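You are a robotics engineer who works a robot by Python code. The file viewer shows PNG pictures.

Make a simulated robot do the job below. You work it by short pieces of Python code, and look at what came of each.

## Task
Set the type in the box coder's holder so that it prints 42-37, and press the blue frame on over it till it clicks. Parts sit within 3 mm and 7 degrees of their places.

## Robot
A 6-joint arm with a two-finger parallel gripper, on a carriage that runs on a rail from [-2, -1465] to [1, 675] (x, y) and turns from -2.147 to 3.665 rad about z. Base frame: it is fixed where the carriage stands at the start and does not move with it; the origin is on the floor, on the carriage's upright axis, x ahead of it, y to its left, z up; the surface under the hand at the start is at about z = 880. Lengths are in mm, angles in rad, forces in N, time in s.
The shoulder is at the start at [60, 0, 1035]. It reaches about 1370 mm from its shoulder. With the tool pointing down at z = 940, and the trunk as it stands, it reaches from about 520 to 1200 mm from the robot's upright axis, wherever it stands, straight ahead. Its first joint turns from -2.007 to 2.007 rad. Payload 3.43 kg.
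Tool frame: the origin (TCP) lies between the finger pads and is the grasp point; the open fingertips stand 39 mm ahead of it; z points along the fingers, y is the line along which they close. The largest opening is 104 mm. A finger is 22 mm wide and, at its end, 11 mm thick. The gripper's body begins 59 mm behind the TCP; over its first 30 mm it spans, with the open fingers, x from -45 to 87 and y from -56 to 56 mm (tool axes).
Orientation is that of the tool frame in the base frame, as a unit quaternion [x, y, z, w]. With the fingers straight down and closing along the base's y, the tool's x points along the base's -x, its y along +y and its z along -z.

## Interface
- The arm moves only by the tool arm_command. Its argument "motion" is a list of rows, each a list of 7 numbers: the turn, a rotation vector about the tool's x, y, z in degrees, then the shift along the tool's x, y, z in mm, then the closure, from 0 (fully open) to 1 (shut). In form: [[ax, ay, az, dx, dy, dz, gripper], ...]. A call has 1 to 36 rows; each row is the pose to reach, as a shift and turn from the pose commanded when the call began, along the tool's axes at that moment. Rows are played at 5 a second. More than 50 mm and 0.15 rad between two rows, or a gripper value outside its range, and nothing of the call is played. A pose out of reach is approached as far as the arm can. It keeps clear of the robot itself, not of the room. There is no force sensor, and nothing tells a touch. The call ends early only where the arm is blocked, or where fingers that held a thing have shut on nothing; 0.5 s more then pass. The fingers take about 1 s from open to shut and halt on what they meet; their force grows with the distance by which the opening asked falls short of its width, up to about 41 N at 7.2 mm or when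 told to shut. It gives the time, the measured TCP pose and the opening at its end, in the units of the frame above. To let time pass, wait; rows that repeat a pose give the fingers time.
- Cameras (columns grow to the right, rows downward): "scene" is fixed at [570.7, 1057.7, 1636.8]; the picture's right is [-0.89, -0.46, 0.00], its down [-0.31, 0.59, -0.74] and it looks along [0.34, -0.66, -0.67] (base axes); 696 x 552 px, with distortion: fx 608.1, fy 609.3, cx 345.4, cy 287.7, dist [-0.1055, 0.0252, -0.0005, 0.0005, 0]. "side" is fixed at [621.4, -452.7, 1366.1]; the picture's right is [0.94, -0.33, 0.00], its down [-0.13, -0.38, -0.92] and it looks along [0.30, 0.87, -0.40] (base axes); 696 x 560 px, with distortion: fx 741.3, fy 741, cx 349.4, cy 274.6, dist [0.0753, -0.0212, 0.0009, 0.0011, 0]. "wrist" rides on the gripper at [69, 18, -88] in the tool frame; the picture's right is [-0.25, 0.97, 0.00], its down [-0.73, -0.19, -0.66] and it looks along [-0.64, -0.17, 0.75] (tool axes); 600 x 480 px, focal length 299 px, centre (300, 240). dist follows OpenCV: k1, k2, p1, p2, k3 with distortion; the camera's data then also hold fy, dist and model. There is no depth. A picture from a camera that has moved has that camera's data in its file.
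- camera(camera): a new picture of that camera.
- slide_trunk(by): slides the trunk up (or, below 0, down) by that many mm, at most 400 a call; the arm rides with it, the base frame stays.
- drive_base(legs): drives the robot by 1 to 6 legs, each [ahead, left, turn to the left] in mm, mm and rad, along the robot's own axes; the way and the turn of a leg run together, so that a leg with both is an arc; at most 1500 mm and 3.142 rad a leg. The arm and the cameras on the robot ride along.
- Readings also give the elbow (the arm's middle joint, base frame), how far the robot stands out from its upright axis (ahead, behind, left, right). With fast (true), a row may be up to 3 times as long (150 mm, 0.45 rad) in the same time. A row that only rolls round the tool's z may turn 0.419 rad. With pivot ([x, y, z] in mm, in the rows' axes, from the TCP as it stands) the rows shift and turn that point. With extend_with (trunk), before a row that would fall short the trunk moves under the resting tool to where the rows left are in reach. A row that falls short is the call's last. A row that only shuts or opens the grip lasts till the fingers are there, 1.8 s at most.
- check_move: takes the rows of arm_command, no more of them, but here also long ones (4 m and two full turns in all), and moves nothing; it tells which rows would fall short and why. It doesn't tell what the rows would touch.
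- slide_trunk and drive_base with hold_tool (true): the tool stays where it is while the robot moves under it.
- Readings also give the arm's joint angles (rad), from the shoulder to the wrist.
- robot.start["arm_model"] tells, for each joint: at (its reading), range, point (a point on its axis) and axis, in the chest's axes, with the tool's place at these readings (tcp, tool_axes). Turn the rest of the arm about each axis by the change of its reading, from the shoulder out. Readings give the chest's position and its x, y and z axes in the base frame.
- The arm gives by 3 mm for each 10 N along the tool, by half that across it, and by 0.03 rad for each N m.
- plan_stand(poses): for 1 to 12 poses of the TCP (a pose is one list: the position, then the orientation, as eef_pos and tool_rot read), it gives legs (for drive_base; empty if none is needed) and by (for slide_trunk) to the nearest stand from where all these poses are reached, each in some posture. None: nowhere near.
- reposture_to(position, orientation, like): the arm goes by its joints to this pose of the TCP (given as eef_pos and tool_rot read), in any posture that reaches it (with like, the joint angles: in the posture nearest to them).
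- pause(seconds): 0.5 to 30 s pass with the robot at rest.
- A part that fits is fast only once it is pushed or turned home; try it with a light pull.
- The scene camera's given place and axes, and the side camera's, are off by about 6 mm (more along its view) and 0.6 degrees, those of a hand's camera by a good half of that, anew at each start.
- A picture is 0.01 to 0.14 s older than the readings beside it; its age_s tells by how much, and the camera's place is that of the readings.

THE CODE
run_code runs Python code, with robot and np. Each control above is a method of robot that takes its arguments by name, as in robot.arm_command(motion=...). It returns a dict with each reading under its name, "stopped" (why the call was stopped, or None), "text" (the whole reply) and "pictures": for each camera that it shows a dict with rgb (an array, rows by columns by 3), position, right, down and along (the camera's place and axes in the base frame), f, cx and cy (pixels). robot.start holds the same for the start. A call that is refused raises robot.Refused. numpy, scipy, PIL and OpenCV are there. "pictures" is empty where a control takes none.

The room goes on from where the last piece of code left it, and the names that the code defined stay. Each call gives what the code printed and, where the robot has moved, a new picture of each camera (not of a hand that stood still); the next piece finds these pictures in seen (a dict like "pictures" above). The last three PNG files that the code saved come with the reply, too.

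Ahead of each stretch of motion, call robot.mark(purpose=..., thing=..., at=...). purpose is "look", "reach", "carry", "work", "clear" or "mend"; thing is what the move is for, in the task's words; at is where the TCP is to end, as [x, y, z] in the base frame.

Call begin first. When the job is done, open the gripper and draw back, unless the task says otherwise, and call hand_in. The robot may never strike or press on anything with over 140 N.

Request:
begin()

```text
The code runs in /workdir/runs/start0.
t: 0.0
eef_pos: [988.8, -28.9, 1118.0]
tool_rot: [0.0, 1.0, -0.001, -0.001]
finger_gap: 104.0
joint angles: [0.031, 0.747, 0.0, 1.323, 0.0, 1.073, -0.031]
elbow: [561.6, -16.6, 1513.1]
trunk travel left (down, up): [-650.0, 340.0]
robot x, y, heading: [0.5, -1.8, -0.002]
stands out: [1044.0, 308.0, 905.0, 1696.0]
chest position: [-0.1, -1.1, 1035.3]
chest axes: [[1.0, 0.0, 0.0], [0.0, 1.0, 0.0], [0.0, 0.0, 1.0]]
at 0 s; pictures: scene, wrist, side
```

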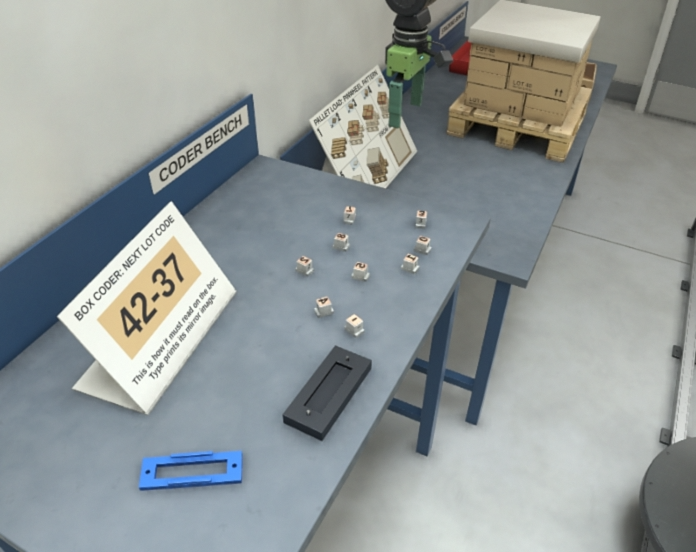

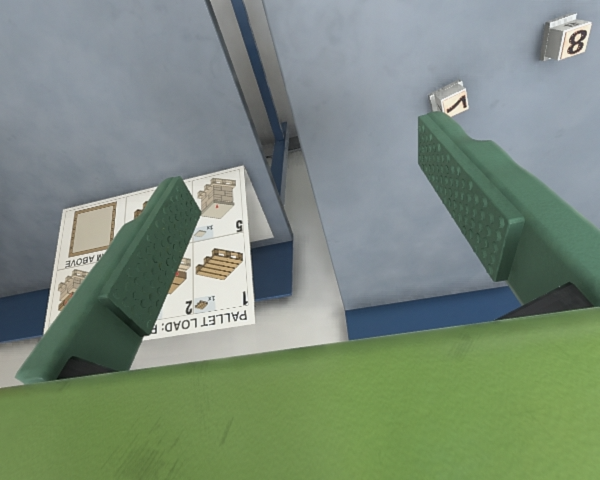

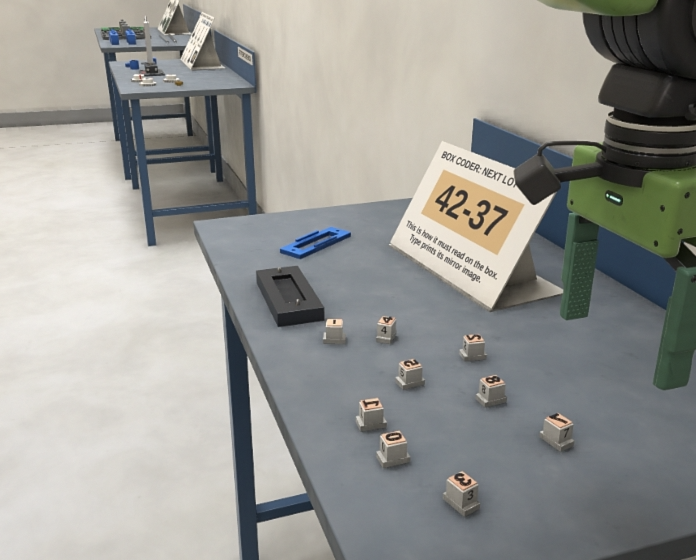

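```python
import cv2, json
from PIL import Image
st=robot.start
print({k:v for k,v in st.items() if k not in('pictures','text')})
P0=st['pictures']
for n,p in P0.items():
    print(n,{k:v for k,v in p.items() if k!='rgb'})
def crop(p,box,s,name):
    im=Image.fromarray(np.asarray(p['rgb']).astype(np.uint8) if isinstance(p,dict) else p.astype(np.uint8)).crop(box)
    im=im.resize((im.width*s,im.height*s),Image.BICUBIC); im.save(name)
crop(P0['side'],(310,300,600,530),4,'a.png')
crop(P0['scene'],(275,190,455,350),6,'b.png')
crop(P0['side'],(240,210,380,350),7,'c.png')
```

```text
{'stopped': None, 't': 0.0, 'eef_pos': [988.8, -28.9, 1118.0], 'tool_rot': [0.0, 1.0, -0.001, -0.001], 'finger_gap': 104.0, 'joint angles': [0.031, 0.747, 0.0, 1.323, 0.0, 1.073, -0.031], 'elbow': [561.6, -16.6, 1513.1], 'trunk travel left (down, up)': [-650.0, 340.0], 'robot x, y, heading': [0.5, -1.8, -0.002], 'stands out': [1044.0, 308.0, 905.0, 1696.0], 'chest position': [-0.1, -1.1, 1035.3], 'chest axes': [[1.0, 0.0, 0.0], [0.0, 1.0, 0.0], [0.0, 0.0, 1.0]], 'arm_model': {'at': [0.03176, 0.74613, 0.0, 1.32279, 0.0, 1.0725, -0.03176], 'range': [[-1.95477, 1.95477], [-0.31416, 2.70526], [0.0, 0.0], [0.03491, 2.56563], [-2.86234, 2.86234], [-2.00713, 2.00713], [-3.00197, 3.00197]], 'point': [[60.0, 0.0, -100.0], [60.0, 0.0, 0.0], [200.4, -4.5, 152.0], [562.2, -16.0, 475.2], [713.6, -20.8, 445.6], [988.3, -29.5, 296.1], [988.3, -29.5, 226.1]], 'axis': [[0.0, 0.0, -1.0], [0.0317, 0.9995, 0.0], [0.0, 0.0, 0.0], [0.0317, 0.9995, 0.0], [0.878, -0.0279, -0.4779], [0.0317, 0.9995, 0.0], [0.0, 0.0, -1.0]], 'slides': [False, False, False, False, False, False, False], 'tcp': [988.3, -29.5, 81.6], 'tool_axes': [[-1.0, 0.0, 0.0], [0.0, 1.0, 0.0], [0.0, 0.0, -1.0]]}}
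scene {'position': array([ 570.7, 1057.7, 1636.8]), 'right': array([-0.8894, -0.4571,  0.    ]), 'down': array([-0.3053,  0.5941, -0.7442]), 'along': array([ 0.3402, -0.6619, -0.6679]), 'f': 608.1, 'cx': 345.4, 'cy': 287.7, 'fy': 609.3, 'dist': array([-0.1055,  0.0252, -0.0005,  0.0005,  0.    ]), 'model': 'radial', 'age_s': 0.085}
wrist {'position': array([ 919.8,  -10.9, 1205.8]), 'right': array([0.2519, 0.9677, 0.0016]), 'down': array([ 0.7306, -0.1913,  0.6555]), 'along': array([ 0.6346, -0.164 , -0.7552]), 'f': 299.0, 'cx': 300.0, 'cy': 240.0, 'age_s': 0.046}
side {'position': array([ 621.4, -452.7, 1366.1]), 'right': array([ 0.9437, -0.3308,  0.    ]), 'down': array([-0.132 , -0.3767, -0.9169]), 'along': array([ 0.3033,  0.8653, -0.3992]), 'f': 741.3, 'cx': 349.4, 'cy': 274.6, 'fy': 741.0, 'dist': array([ 0.0753, -0.0212,  0.0009,  0.0011,  0.    ]), 'model': 'radial', 'age_s': 0.071}
at 0 s; pictures: a.png, b.png, c.png
```

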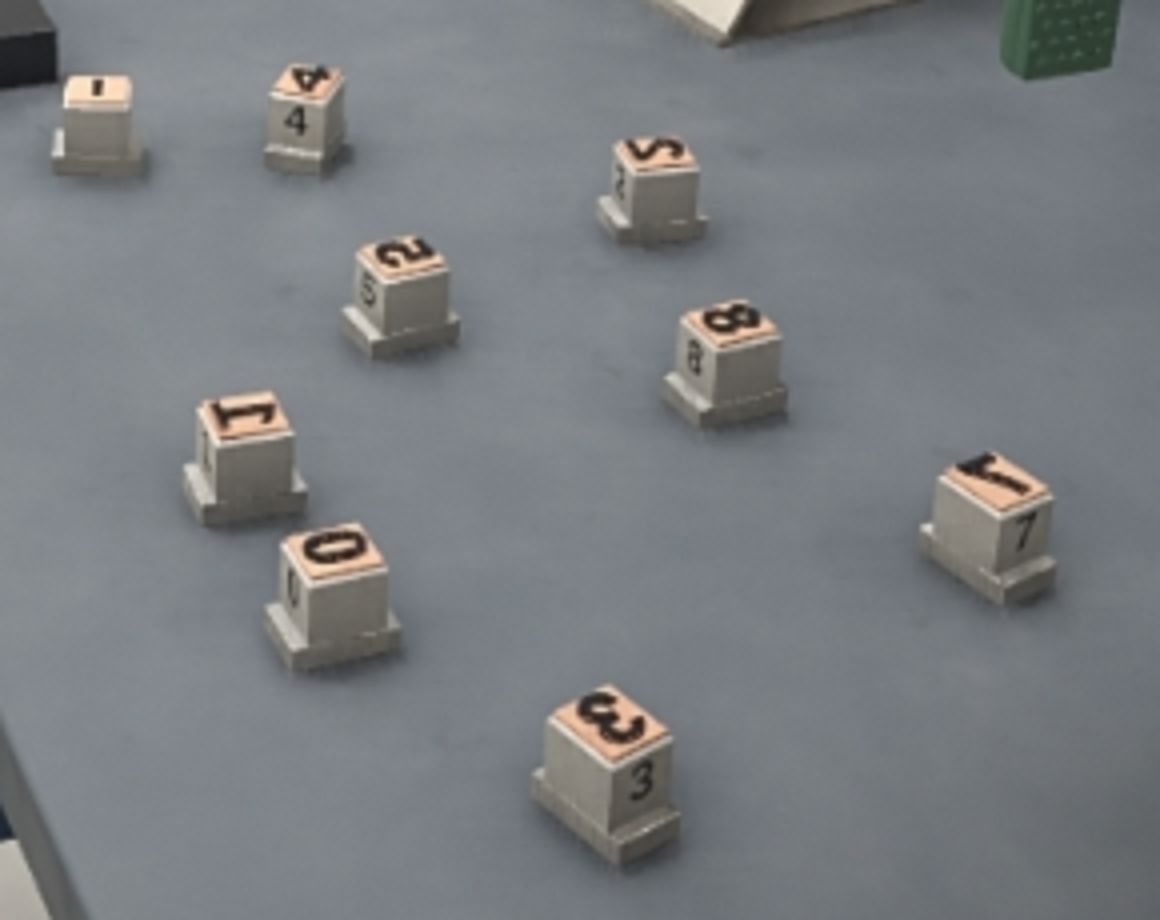

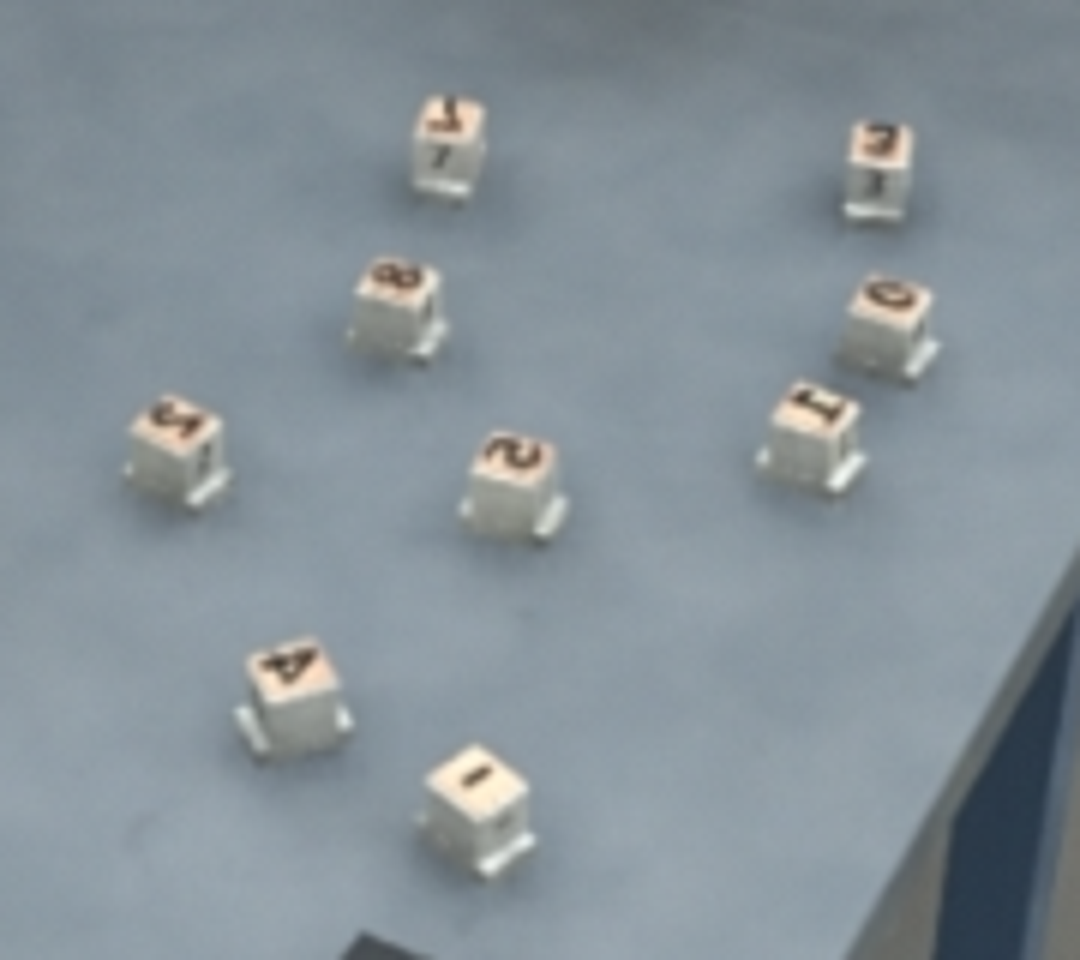

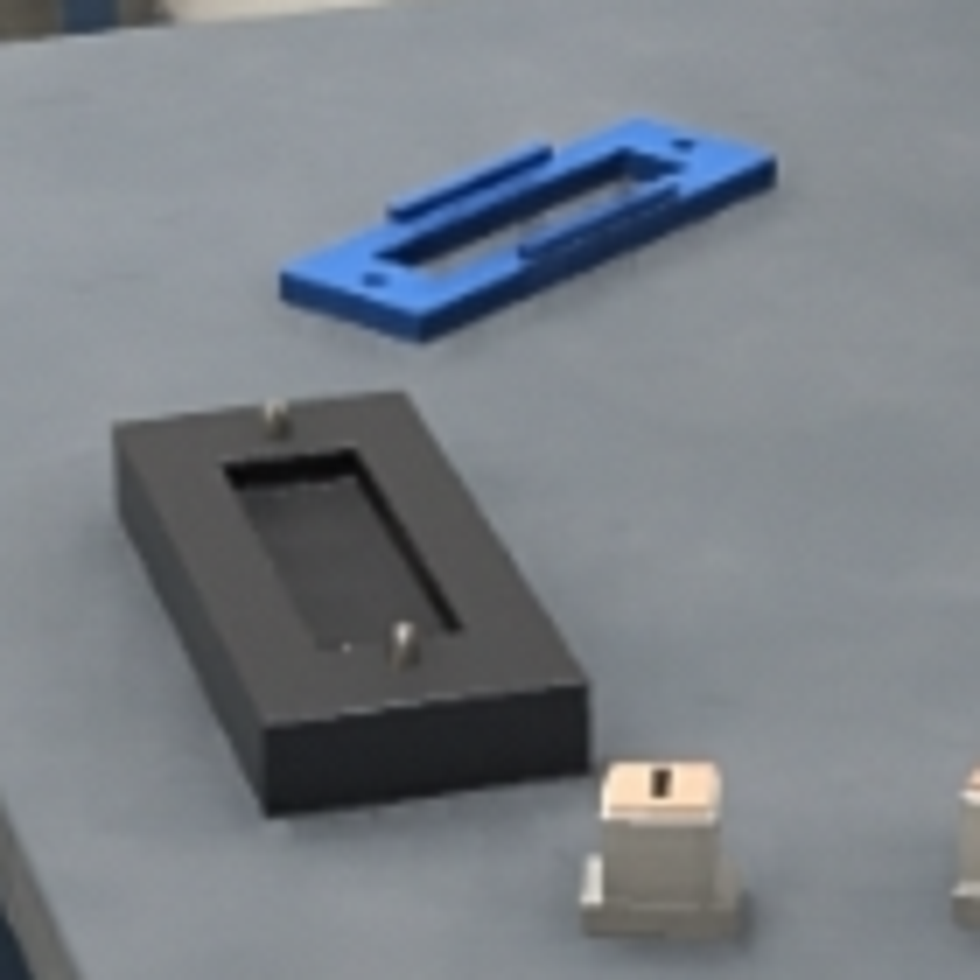

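```python
def getpic(c,n=1):
    ims=[]
    for i in range(n):
        r=robot.camera(camera=c); p=r['pictures'][c]; ims.append(np.asarray(p['rgb']).astype(float))
    q=dict(p); q['rgb']=np.mean(ims,0); return q
A={c:getpic(c,8) for c in('scene','side','wrist')}
def KD(p):
    K=np.array([[p['f'],0,p['cx']],[0,p.get('fy',p['f']),p['cy']],[0,0,1.]])
    D=np.array(p.get('dist',np.zeros(5)),float)
    return K,D
def RM(p):
    R=np.array([p['right'],p['down'],p['along']],float)
    u,s,vt=np.linalg.svd(R); return u@vt
def ray(p,uv):
    K,D=KD(p)
    x=cv2.undistortPoints(np.array([[uv]],float),K,D)[0,0]
    d=RM(p).T@np.array([x[0],x[1],1.]); return np.array(p['position'],float),d/np.linalg.norm(d)
def onz(p,uv,z):
    o,d=ray(p,uv); return o+d*(z-o[2])/d[2]
def proj(p,X):
    X=np.asarray(X,float); sh=X.shape[:-1]
    K,D=KD(p); Y=(X.reshape(-1,3)-np.array(p['position']))@RM(p).T
    x=Y[:,0]/Y[:,2]; y=Y[:,1]/Y[:,2]; r2=x*x+y*y
    k=1+D[0]*r2+D[1]*r2*r2+D[4]*r2**3
    xd=x*k+2*D[2]*x*y+D[3]*(r2+2*x*x); yd=y*k+D[2]*(r2+2*y*y)+2*D[3]*x*y
    return np.stack([K[0,0]*xd+K[0,2],K[1,1]*yd+K[1,2]],-1).reshape(*sh,2)
def tri(obs):
    M=np.zeros((3,3));b=np.zeros(3);rs=[]
    for p,uv in obs:
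        o,d=ray(p,uv); Q=np.eye(3)-np.outer(d,d); M+=Q;b+=Q@o; rs.append((o,Q))
    X=np.linalg.solve(M,b); return X,[np.linalg.norm(Q@(X-o)) for o,Q in rs]
def ortho(p,xr,yr,z,s):
    # view from above, +x up, +y left
    xs=np.arange(xr[1],xr[0],-1/s); ys=np.arange(yr[1],yr[0],-1/s)
    X,Y=np.meshgrid(xs,ys,indexing='ij')
    uv=proj(p,np.stack([X,Y,np.full_like(X,z)],-1)).astype(np.float32)
    return np.clip(cv2.remap(np.asarray(p['rgb']).astype(np.float32),uv[...,0],uv[...,1],cv2.INTER_CUBIC),0,255).astype(np.uint8)
np.set_printoptions(precision=2,suppress=True,linewidth=150)
sd={'-':(98,88),'4':(308,80),'2':(655,152),'5':(402,254),'8':(730,320),'1':(245,412),'0':(333,548),'7':(995,480),'3':(610,720)}
sc={'-':(476,778),'4':(291,667),'2':(177,420),'5':(514,455),'8':(398,277),'1':(816,405),'0':(890,296),'7':(450,116),'3':(881,139)}
for k in sd:
    a=(310+sd[k][0]/4-.5,300+sd[k][1]/4-.5); b=(275+sc[k][0]/6-.5,190+sc[k][1]/6-.5)
    print(k,*tri([(A['side'],a),(A['scene'],b)]))
crop(A['scene'],(270,335,385,450),9,'a.png')
crop(A['scene'],(130,435,255,505),9,'b.png')
crop(A['wrist'],(410,0,600,130),6,'c.png')
```

```text
- [895.54 397.88 906.82] [np.float64(2.1329652416455644), np.float64(2.132965241645499)]
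4 [964.92 380.67 906.18] [np.float64(2.346782718496355), np.float64(2.346782718496761)]
2 [1052.07  296.61  905.92] [np.float64(2.2114770060644497), np.float64(2.2114770060647833)]
5 [949.01 263.97 906.08] [np.float64(1.8884317382891256), np.float64(1.8884317382889924)]
8 [1024.16  198.29  905.82] [np.float64(1.9982152289750479), np.float64(1.9982152289749793)]
1 [873.59 198.9  906.7 ] [np.float64(1.364325466402807), np.float64(1.3643254664027282)]
0 [873.63 134.2  905.95] [np.float64(0.9183149563635784), np.float64(0.9183149563637455)]
7 [1051.52  105.83  904.98] [np.float64(1.8182243628919001), np.float64(1.8182243628919552)]
3 [910.01  50.98 905.56] [np.float64(0.8887963031460253), np.float64(0.8887963031459511)]
at 0 s; pictures: a.png, b.png, c.png
```

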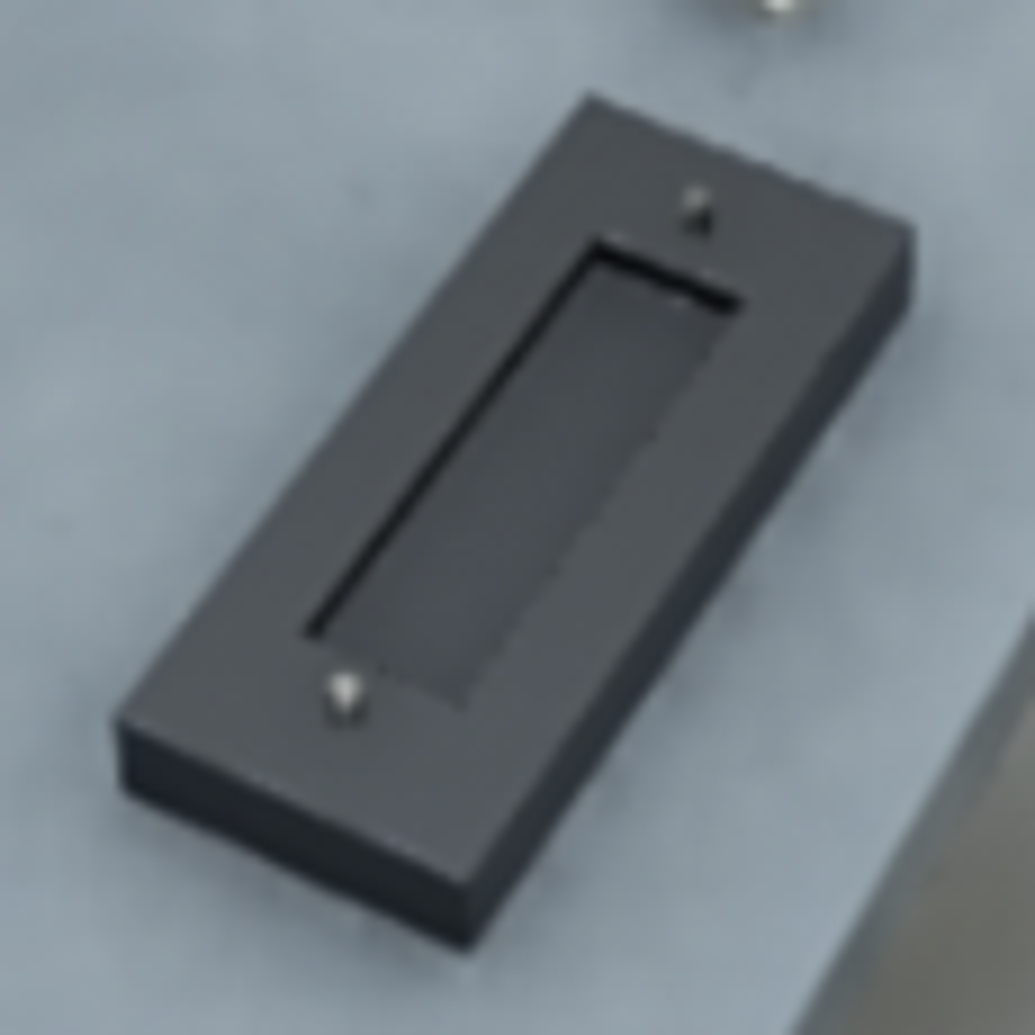

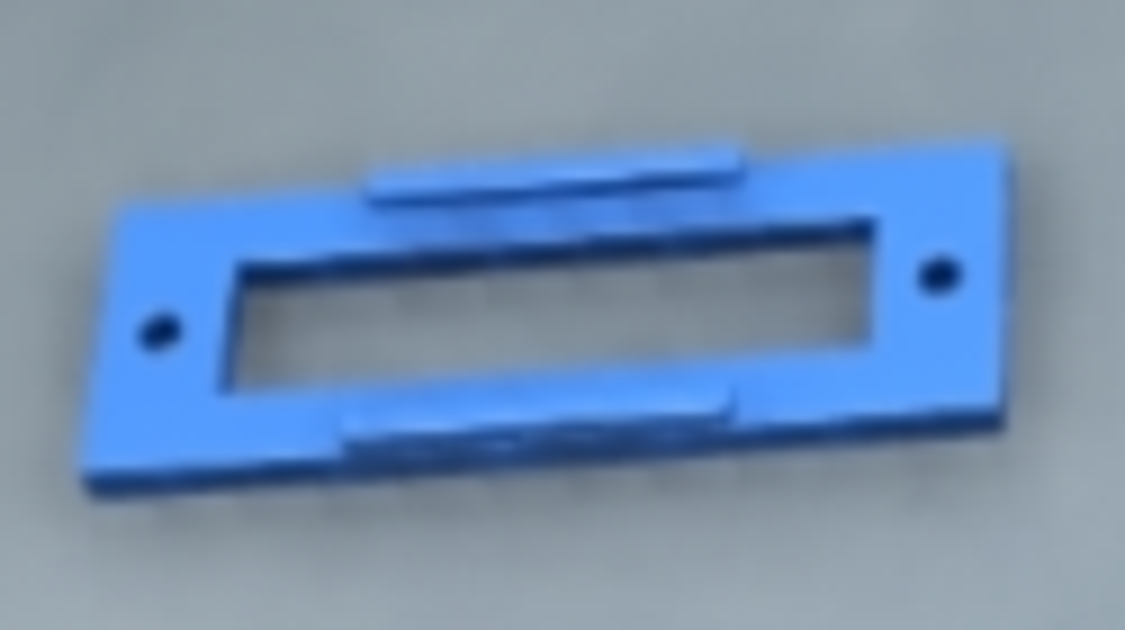

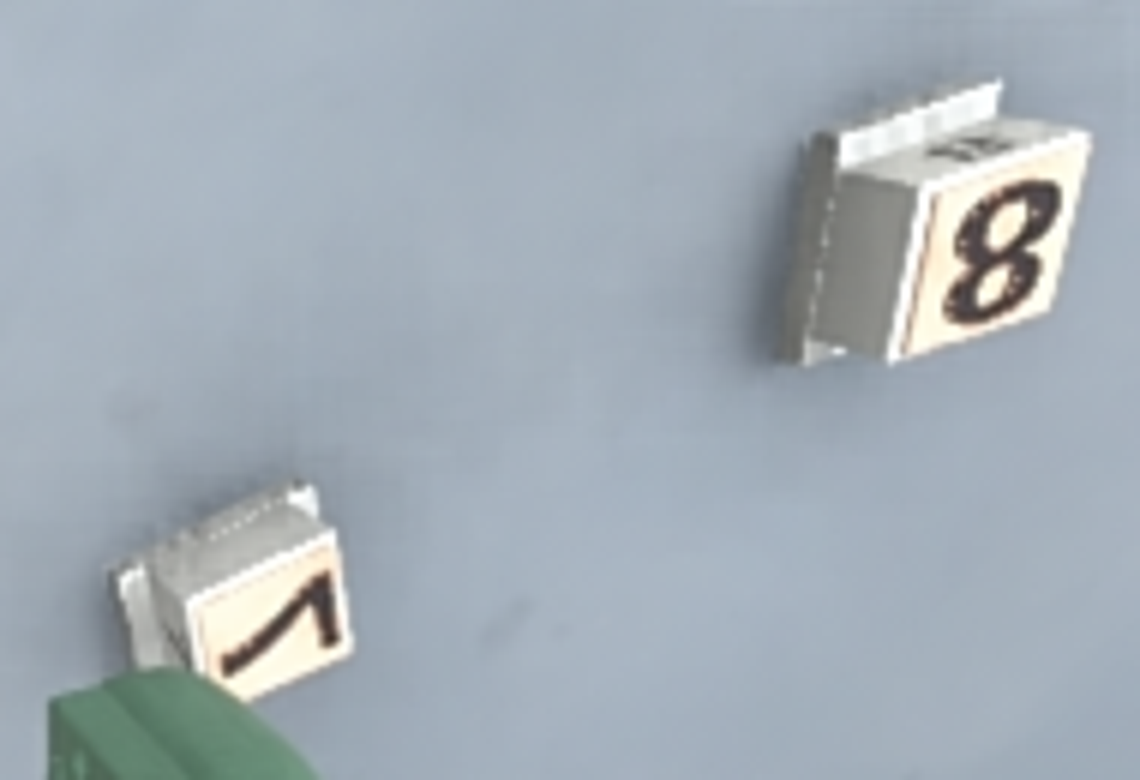

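```python
def S(u,v): return (240+u/7-.5,210+v/7-.5)
def Ha(u,v): return (270+u/9-.5,335+v/9-.5)
def Fb(u,v): return (130+u/9-.5,435+v/9-.5)
pairs={'h_-x-y':(S(264,725),Ha(916,228)),'h_+x-y':(S(588,682),Ha(590,91)),'h_+x+y':(S(404,390),Ha(112,718)),'h_-x+y':(S(112,426),Ha(468,886)),
'hb_-x-y':(S(266,818),Ha(910,305)),'hb_-x+y':(S(117,514),Ha(468,955)),
'p_+x-y':(S(464,628),Ha(597,238)),'p_+x+y':(S(357,449),Ha(303,634)),'p_-x+y':(S(222,464),Ha(461,708)),'p_-x-y':(S(320,650),Ha(746,301)),
'pin-y':(S(404,624),Ha(696,192)),'pin+y':(S(275,402),Ha(344,680)),
'f1':(S(280,272),Fb(1002,408)),'f2':(S(420,316),Fb(1006,143)),'f3':(S(777,157),Fb(117,208)),'f4':(S(642,119),Fb(82,474)),
'fh1':(S(375,279),Fb(940,274)),'fh2':(S(683,145),Fb(160,332))}
T={}
for k,(a,b) in pairs.items():
    T[k],e=tri([(A['side'],a),(A['scene'],b)]); print(k,T[k],np.array(e))
o1=ortho(A['side'],(850,1090),(20,430),906,3); o2=ortho(A['scene'],(850,1090),(20,430),906,3)
Image.fromarray(o1).save('a.png');Image.fromarray(o2).save('b.png')
print(onz(A['wrist'],(410+1000/6-.5,250/6-.5),906),onz(A['wrist'],(410+278/6-.5,622/6-.5),906))
```

```text
h_-x-y [832.37 461.72 900.02] [2.29 2.29]
h_+x-y [899.64 458.76 899.95] [2.24 2.24]
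h_+x+y [904.76 618.65 900.08] [2.98 2.98]
h_-x+y [836.66 620.76 900.1 ] [2.84 2.84]
hb_-x-y [832.39 462.1  879.06] [1.93 1.93]
hb_-x+y [837.15 620.06 878.72] [2.21 2.21]
p_+x-y [882.04 490.07 900.69] [2.66 2.66]
p_+x+y [885.5  589.25 900.04] [3.04 3.04]
p_-x+y [854.69 590.64 900.33] [3.06 3.06]
p_-x-y [851.64 490.95 900.31] [2.32 2.32]
pin-y [867.05 479.36 909.2 ] [1.88 1.88]
pin+y [870.27 600.45 909.5 ] [2.48 2.48]
f1 [903.56 732.42 887.05] [3.43 3.43]
f2 [929.2  692.53 887.11] [2.91 2.91]
f3 [1048.99  769.45  886.75] [3.46 3.46]
f4 [1023.36  808.78  886.74] [4.25 4.25]
fh1 [924.6  717.78 888.02] [3.03 3.03]
fh2 [1027.5   784.07  887.73] [3.49 3.49]
[1015.94  205.09  906.  ] [1042.52  110.78  906.  ]
at 0 s; pictures: a.png, b.png
```

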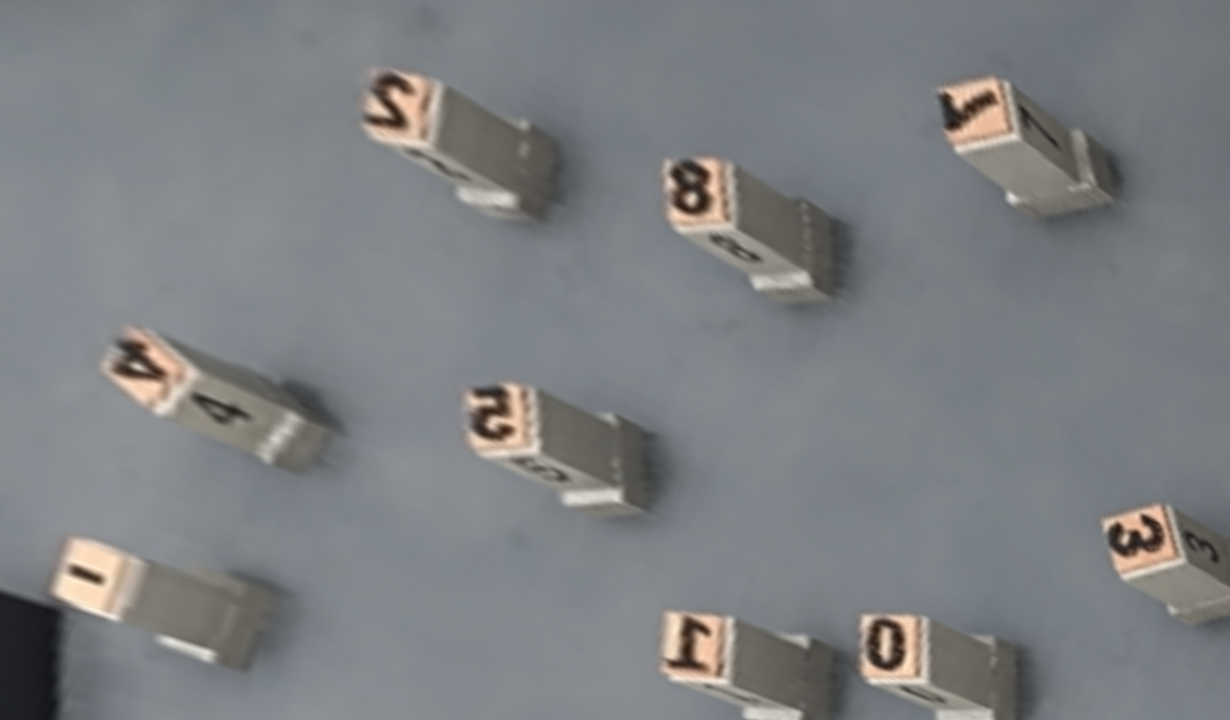

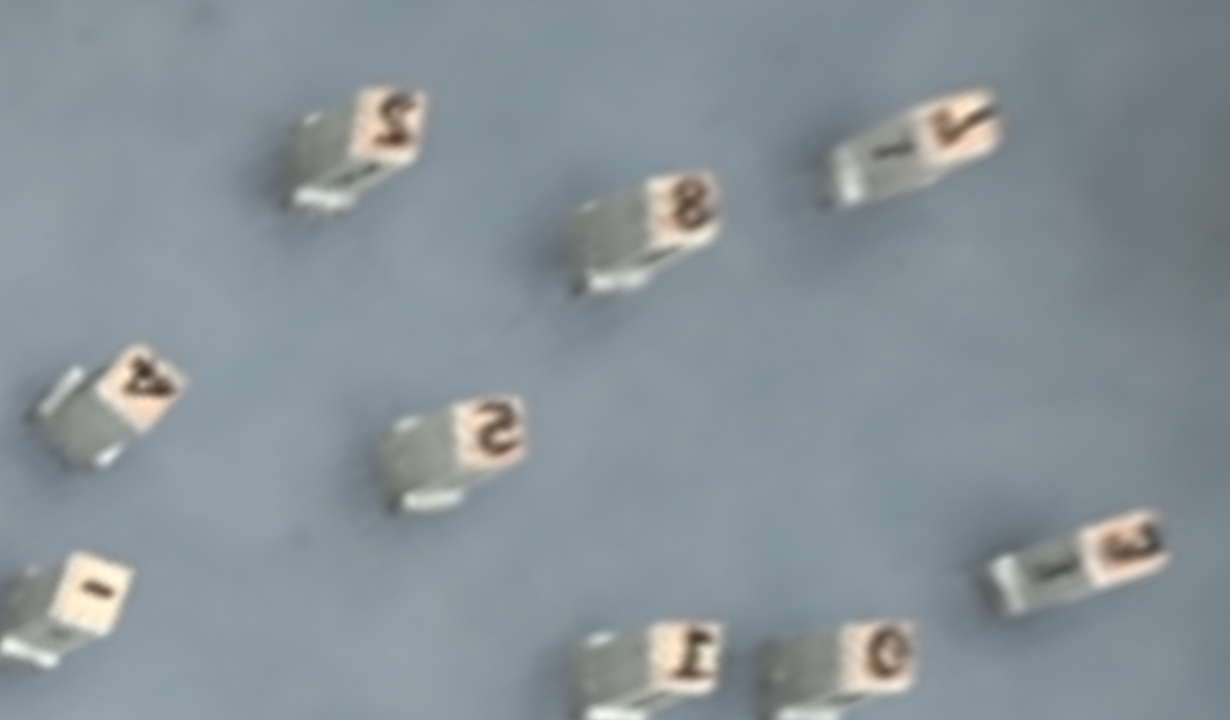

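```python
for k,a,b in [('sign bot -y',(491,309),(236,291)),('sign bot +y',(389,244),(147,414)),('sign top +y',(442,141),(58,317))]:
    print(k,*tri([(A['side'],a),(A['scene'],b)]))
print(onz(A['scene'],(172,202),1040))
crop(A['side'],(500,120,696,400),4,'a.png')
crop(A['scene'],(370,20,470,140),8,'b.png')
crop(A['wrist'],(0,80,600,400),2,'c.png')
from scipy.spatial.transform import Rotation as Rot
def Rtool(th):
    return Rot.from_euler('z',th,degrees=True).as_matrix()@np.diag([-1.,1,-1])
def pose(p,th): return list(map(float,p))+list(map(float,Rot.from_matrix(Rtool(th)).as_quat()))
print(robot.plan_stand(poses=[pose((965,381,930),-35),pose((1052,297,930),-98),pose((895,398,930),-115),pose((910,51,930),15),pose((1051,106,930),15),pose((868,540,945),-92),pose((976,751,925),33),pose((976,751,925),-147)])['text'])
```

```text
sign bot -y [1138.85  405.78  880.2 ] [np.float64(4.987016736008133), np.float64(4.987016736008408)]
sign bot +y [1099.07  703.07  880.15] [np.float64(3.8479176807649047), np.float64(3.8479176807649695)]
sign top +y [1200.73  716.1  1055.63] [np.float64(4.514095286309326), np.float64(4.514095286309414)]
[1250.16  405.26 1040.  ]
legs: None
by: None
at 0 s; pictures: scene, wrist, side, a.png, b.png, c.png
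```

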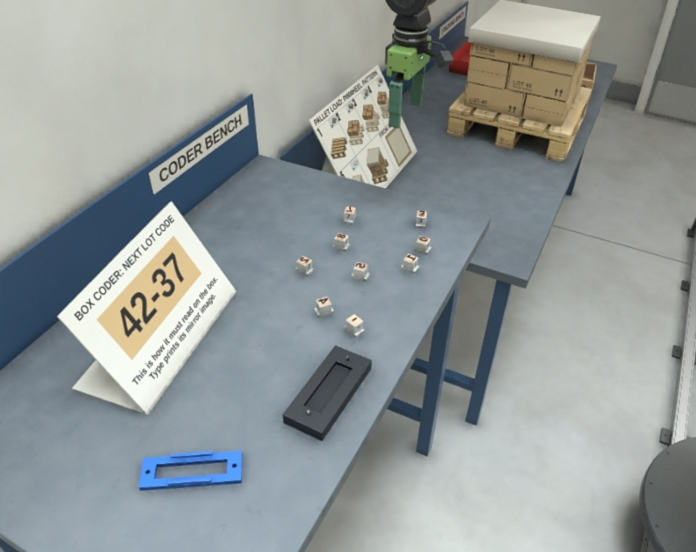

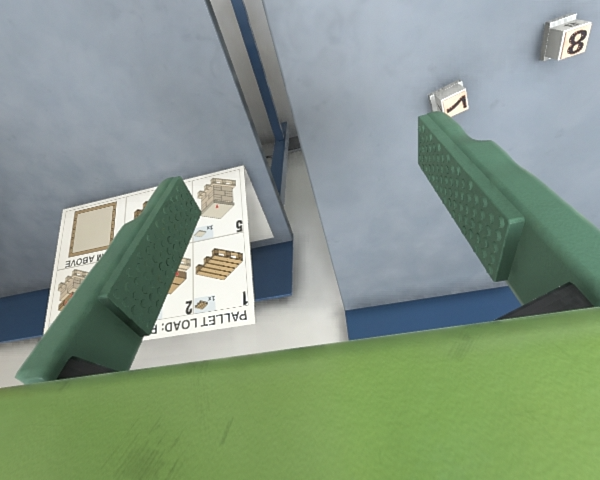

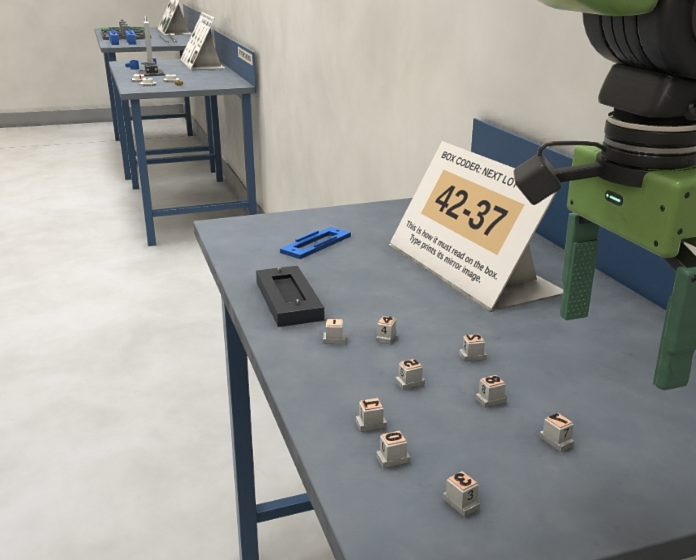

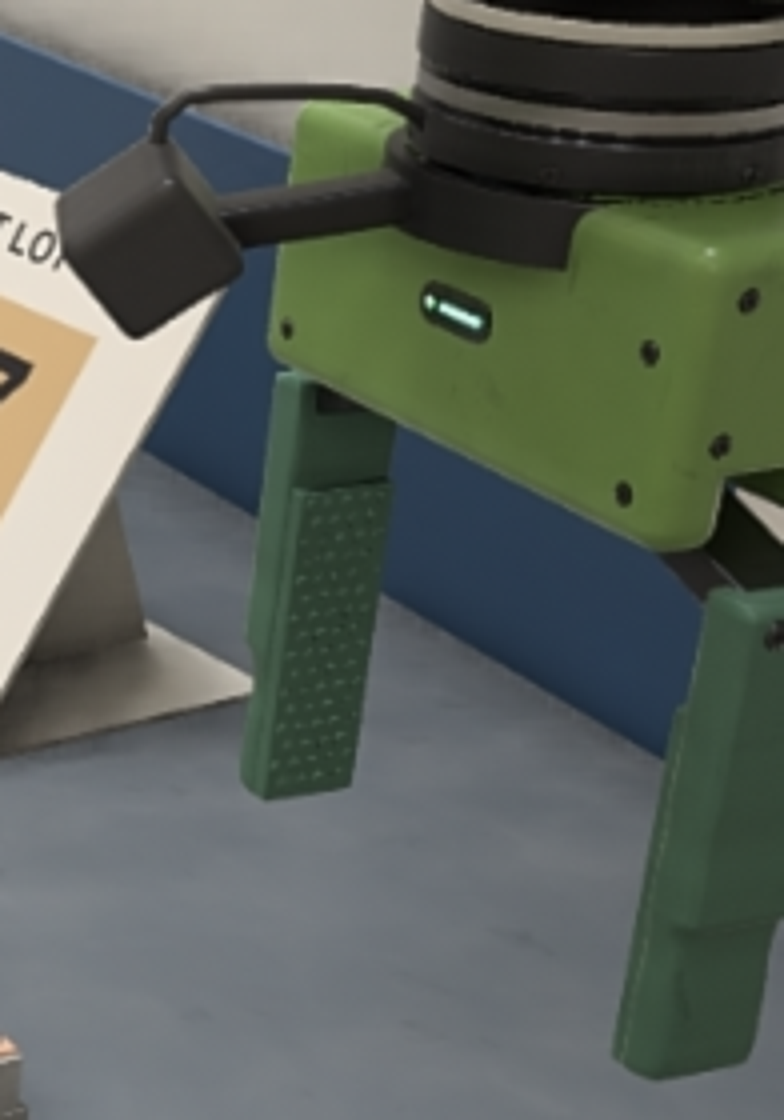

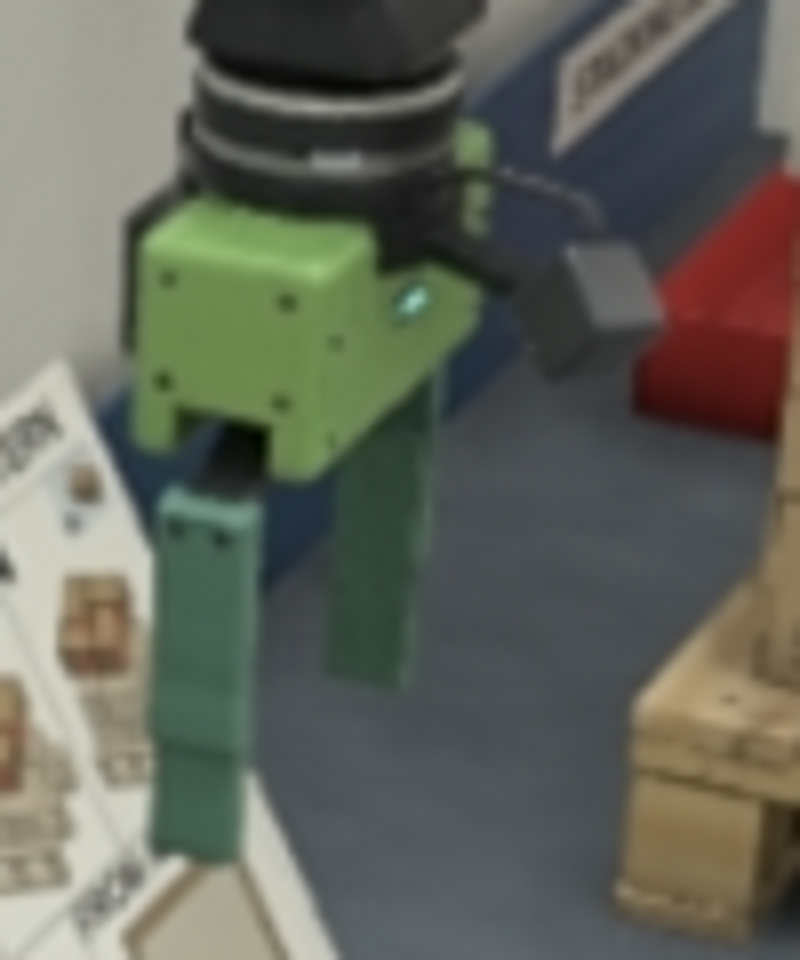

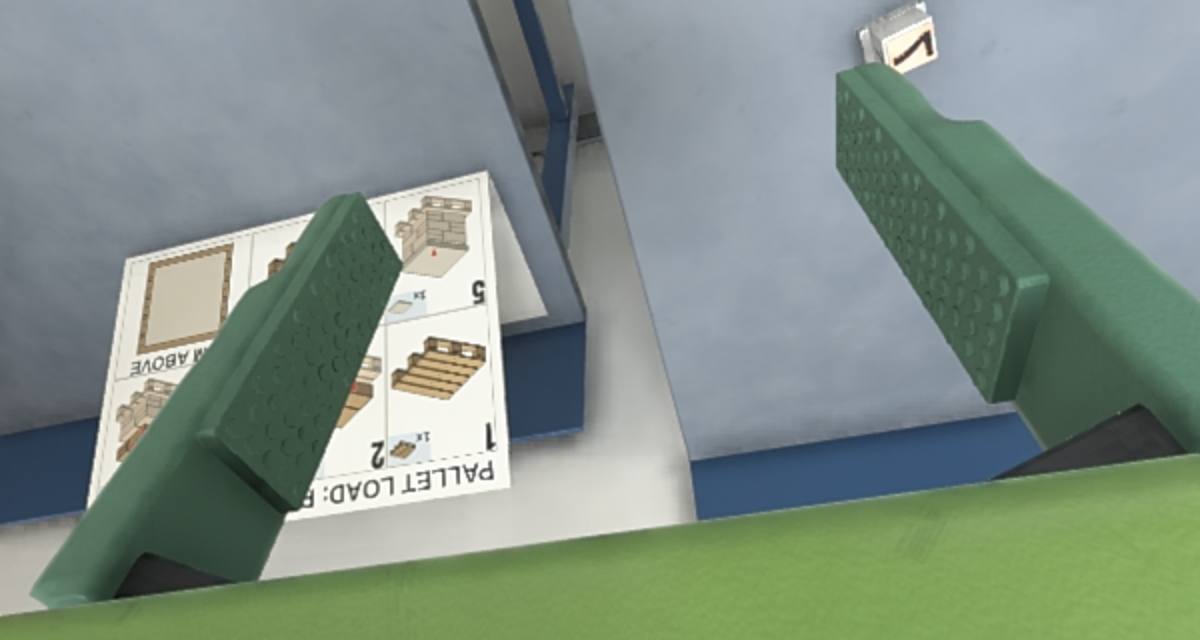

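```python
PS={'4':pose((965,381,935),-35),'2':pose((1052,297,935),-98),'-':pose((895,398,935),-115),'3':pose((910,51,935),15),'7':pose((1051,106,935),15),'h':pose((868,580,950),-92),'f':pose((976,751,930),33),'f2':pose((976,751,930),-147)}
for k,v in PS.items():
    r=robot.plan_stand(poses=[v]); print(k,r['legs'],r['by'])
for ks in (['4','2','-','3','7','h'],['h','f'],['h','f2'],['4','2','-','3','7','h','f2'],['4','2','-','3','7','h','f']):
    r=robot.plan_stand(poses=[PS[k] for k in ks]); print(ks,r['legs'],r['by'])
Rt=Rot.from_quat(st['tool_rot']).as_matrix(); pt=np.array(st['eef_pos'])
tips=np.array([[11,52,39],[-11,52,39],[11,-52,39],[-11,-52,39]])@Rt.T+pt
print((proj(A['side'],tips)+.5-[500,120])*4); print((proj(A['scene'],tips)+.5-[370,20])*8); print((proj(A['wrist'],tips)+.5-[0,80])*2)
```

```text
4 [[0.3, 223.6, 0.0]] 0.0
2 [[0.1, 73.6, 0.0]] 0.0
- [[0.1, 73.6, 0.0]] 0.0
3 [] 0.0
7 [] 0.0
h [[0.2, 148.6, 0.0], [0.0, 0.0, 0.262]] 0.0
f [[0.8, 598.6, 0.0]] 0.0
f2 [[0.8, 598.6, 0.0]] 0.0
['4', '2', '-', '3', '7', 'h'] [[0.4, 298.6, 0.0]] 0.0
['h', 'f'] [[0.7, 523.6, 0.0]] 0.0
['h', 'f2'] [[0.7, 523.6, 0.0]] 0.0
['4', '2', '-', '3', '7', 'h', 'f2'] None None
['4', '2', '-', '3', '7', 'h', 'f'] None None
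[[ 241.84  794.99]
 [ 330.97  780.08]
 [ 577.95 1040.62]
 [ 679.18 1020.66]]
[[255.07 836.54]
 [173.84 817.78]
 [410.59 674.69]
 [333.09 657.82]]
[[823.3   98.13]
 [824.74 188.29]
 [379.01 207.52]
 [419.67 278.34]]
at 0 s; pictures: scene, wrist, side
```

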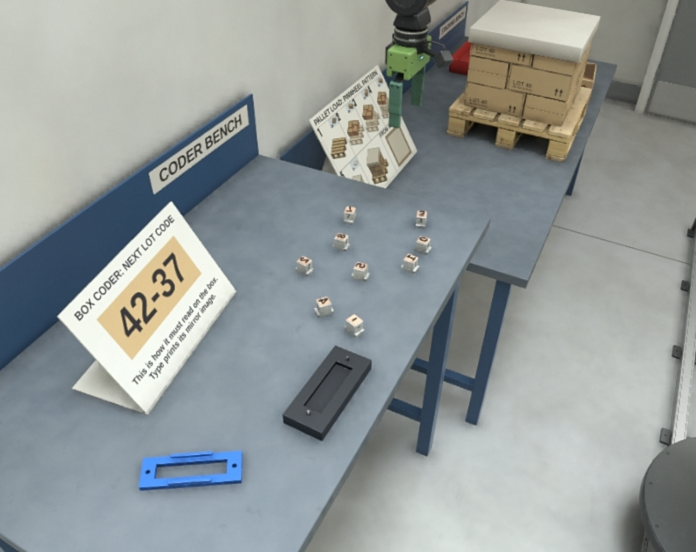

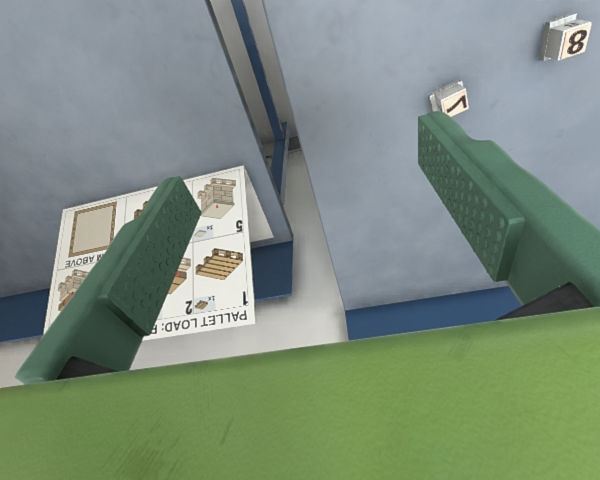

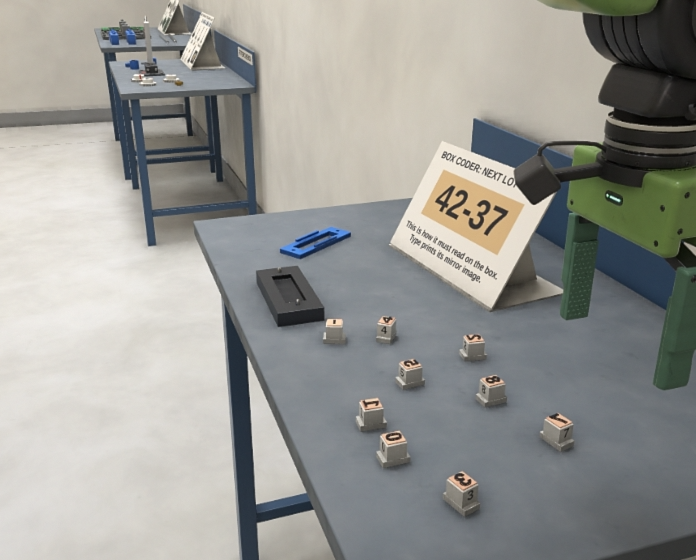

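```python
cmd={'p':np.array([988.3,-29.5,1116.6]),'R':Rtool(0),'g':0.0}
def G(open_mm): return float(np.clip(1-open_mm/104.,0,1))
def row(p,R,g):
    rv=Rot.from_matrix(cmd['R'].T@R).as_rotvec(degrees=True); d=cmd['R'].T@(np.array(p,float)-cmd['p'])
    return [float(x) for x in(*rv,*d,g)]
for y0 in (380,420):
  for k,(p,th) in {'4':((965,381,935),-35),'2':((1052,297,935),-98),'-':((895,398,935),-115),'3':((910,51,935),15),'7':((1051,106,935),15),'7u':((1051,106,1020),15),'h':((868,580,950),-92),'f':((976,751,925),33),'fu':((976,751,1020),33),'hf':((868,540,945),88),'f2':((976,751,925),-147)}.items():
    r=robot.check_move(motion=[row(np.array(p)-[0,y0,0],Rtool(th),0)])
    print(y0,k,r['text'].replace('\n',' | '))
```

```text
380 4 every row is in reach
380 2 every row is in reach
380 - every row is in reach
380 3 every row is in reach
380 7 every row is in reach
380 7u every row is in reach
380 h every row is in reach
380 f would fall short: row 1 (row 1: the arm would meet the robot's body; short by 17.0 mm and 0.017 rad; no clear posture reaches the last pose from here; it does with the tool turned by [0.052, 0.262, 0.0] rad about the base axes; with extend_with the robot looks for a place from which the rows are in reach)
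380 fu would fall short: row 1 (row 1: the arm would meet the robot's body; short by 16.0 mm and 0.017 rad; no clear posture reaches the last pose from here; it does with the tool turned by [0.052, 0.262, 0.0] rad about the base axes; with extend_with the robot looks for a place from which the rows are in reach)
380 hf every row is in reach
380 f2 would fall short: row 1 (row 1: the arm would meet the robot's body; short by 16.0 mm and 0.087 rad; no clear posture reaches the last pose from here; it does with the tool turned by [0.227, 0.14, 0.0] rad about the base axes; with extend_with the robot looks for a place from which the rows are in reach)
420 4 every row is in reach
420 2 every row is in reach
420 - every row is in reach
420 3 would fall short: row 1 (row 1: the arm would meet the robot's body; short by 41.0 mm and 0.035 rad; no clear posture reaches the last pose from here; it does with the tool turned by [-0.244, -0.07, 0.0] rad about the base axes; with extend_with the robot looks for a place from which the rows are in reach)
420 7 every row is in reach
420 7u every row is in reach
420 h every row is in reach
420 f every row is in reach
420 fu every row is in reach
420 hf every row is in reach
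420 f2 every row is in reach
at 0 s; pictures: scene, wrist, side
```

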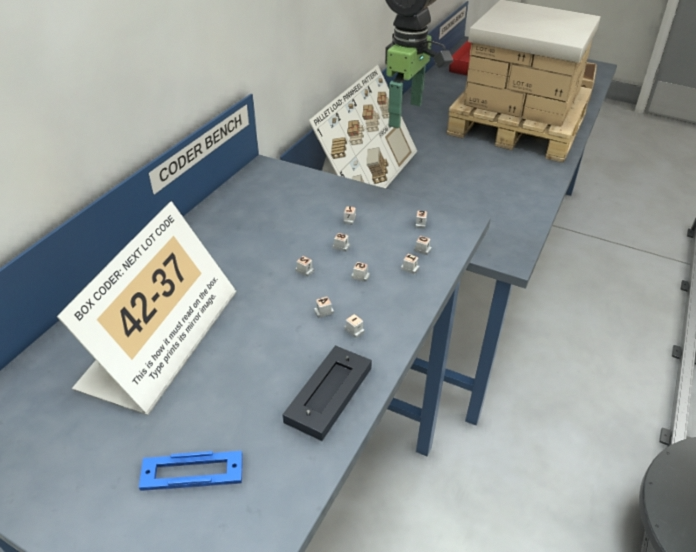

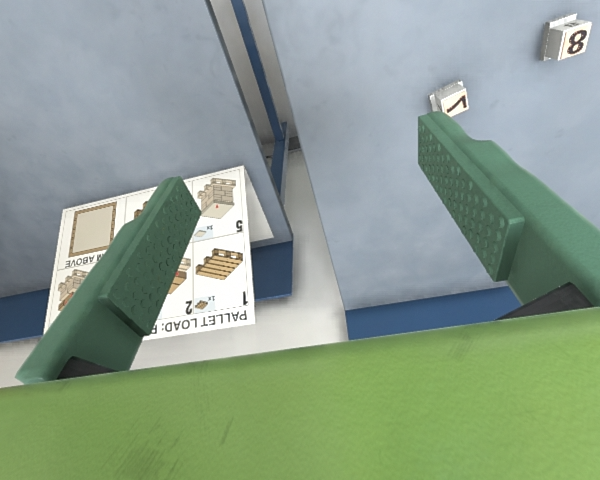

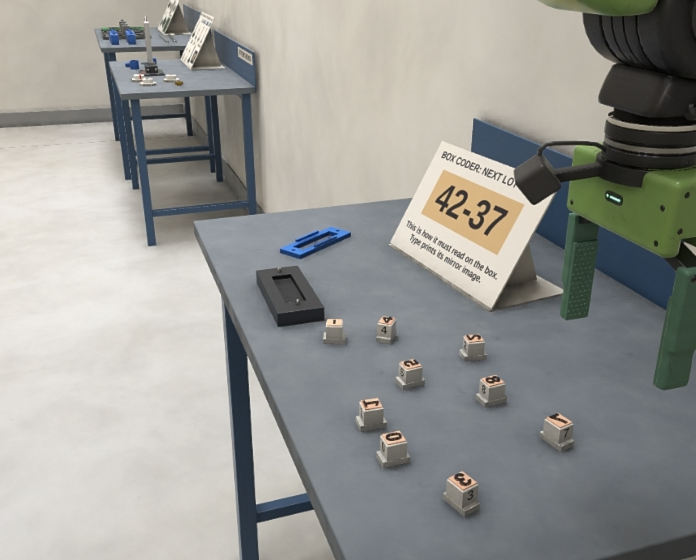

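```python
robot.mark(purpose='reach',thing='type 4',at=[965,381,935])
r=robot.drive_base(legs=[[0.4,315,0]])
print(r['text'])
V=[]  # views
def snap(tag,n=4):
    r=robot.camera(camera='wrist')
    v={'tag':tag,'pos':np.array(r['eef_pos']),'R':Rot.from_quat(r['tool_rot']).as_matrix(),'gap':r['finger_gap'],'cp':cmd['p'].copy(),'cR':cmd['R'].copy(),'q':r['joint angles'],'r':{k:x for k,x in r.items() if k not in('pictures','text')}}
    for c in('wrist','side','scene'): v[c]=getpic(c,n)
    V.append(v); 
    print(len(V)-1,tag,'pos',v['pos'],'cmd',cmd['p'],'rot err deg',Rot.from_matrix(v['R']@cmd['R'].T).as_rotvec(degrees=True),'gap',v['gap'])
    return v
V.append({'tag':'start','pos':pt,'R':Rt,'gap':104.,'cp':cmd['p'].copy(),'cR':cmd['R'].copy(),**A})
cmd['p']=cmd['p']+[0.4,315,0]
v=snap('driven')
```

```text
t: 2.0
eef_pos: [988.5, 290.3, 1116.4]
tool_rot: [0.0, 1.0, -0.002, -0.001]
finger_gap: 104.0
joint angles: [0.031, 0.747, 0.0, 1.323, -0.002, 1.072, -0.031]
elbow: [563.1, 303.6, 1512.8]
trunk travel left (down, up): [-650.0, 340.0]
robot x, y, heading: [-3.4, 315.9, -0.0]
stands out: [1044.0, 308.0, 586.0, 2014.0]
chest position: [0.5, 319.5, 1035.0]
chest axes: [[1.0, 0.0002, 0.0], [-0.0002, 1.0, -0.0005], [0.0, 0.0005, 1.0]]
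Traceback (most recent call last):
  File "code7", line 15, in <module>
    v=snap('driven')
  File "code7", line 8, in snap
    v={'tag':tag,'pos':np.array(r['eef_pos']),'R':Rot.from_quat(r['tool_rot']).as_matrix(),'gap':r['finger_gap'],'cp':cmd['p'].copy(),'cR':cmd['R'].copy(),'q':r['joint angles'],'r':{k:x for k,x in r.items() if k not in('pictures','text')}}
                                ~^^^^^^^^^^^
KeyError: 'eef_pos'
at 2 s; pictures: scene, wrist, side
```

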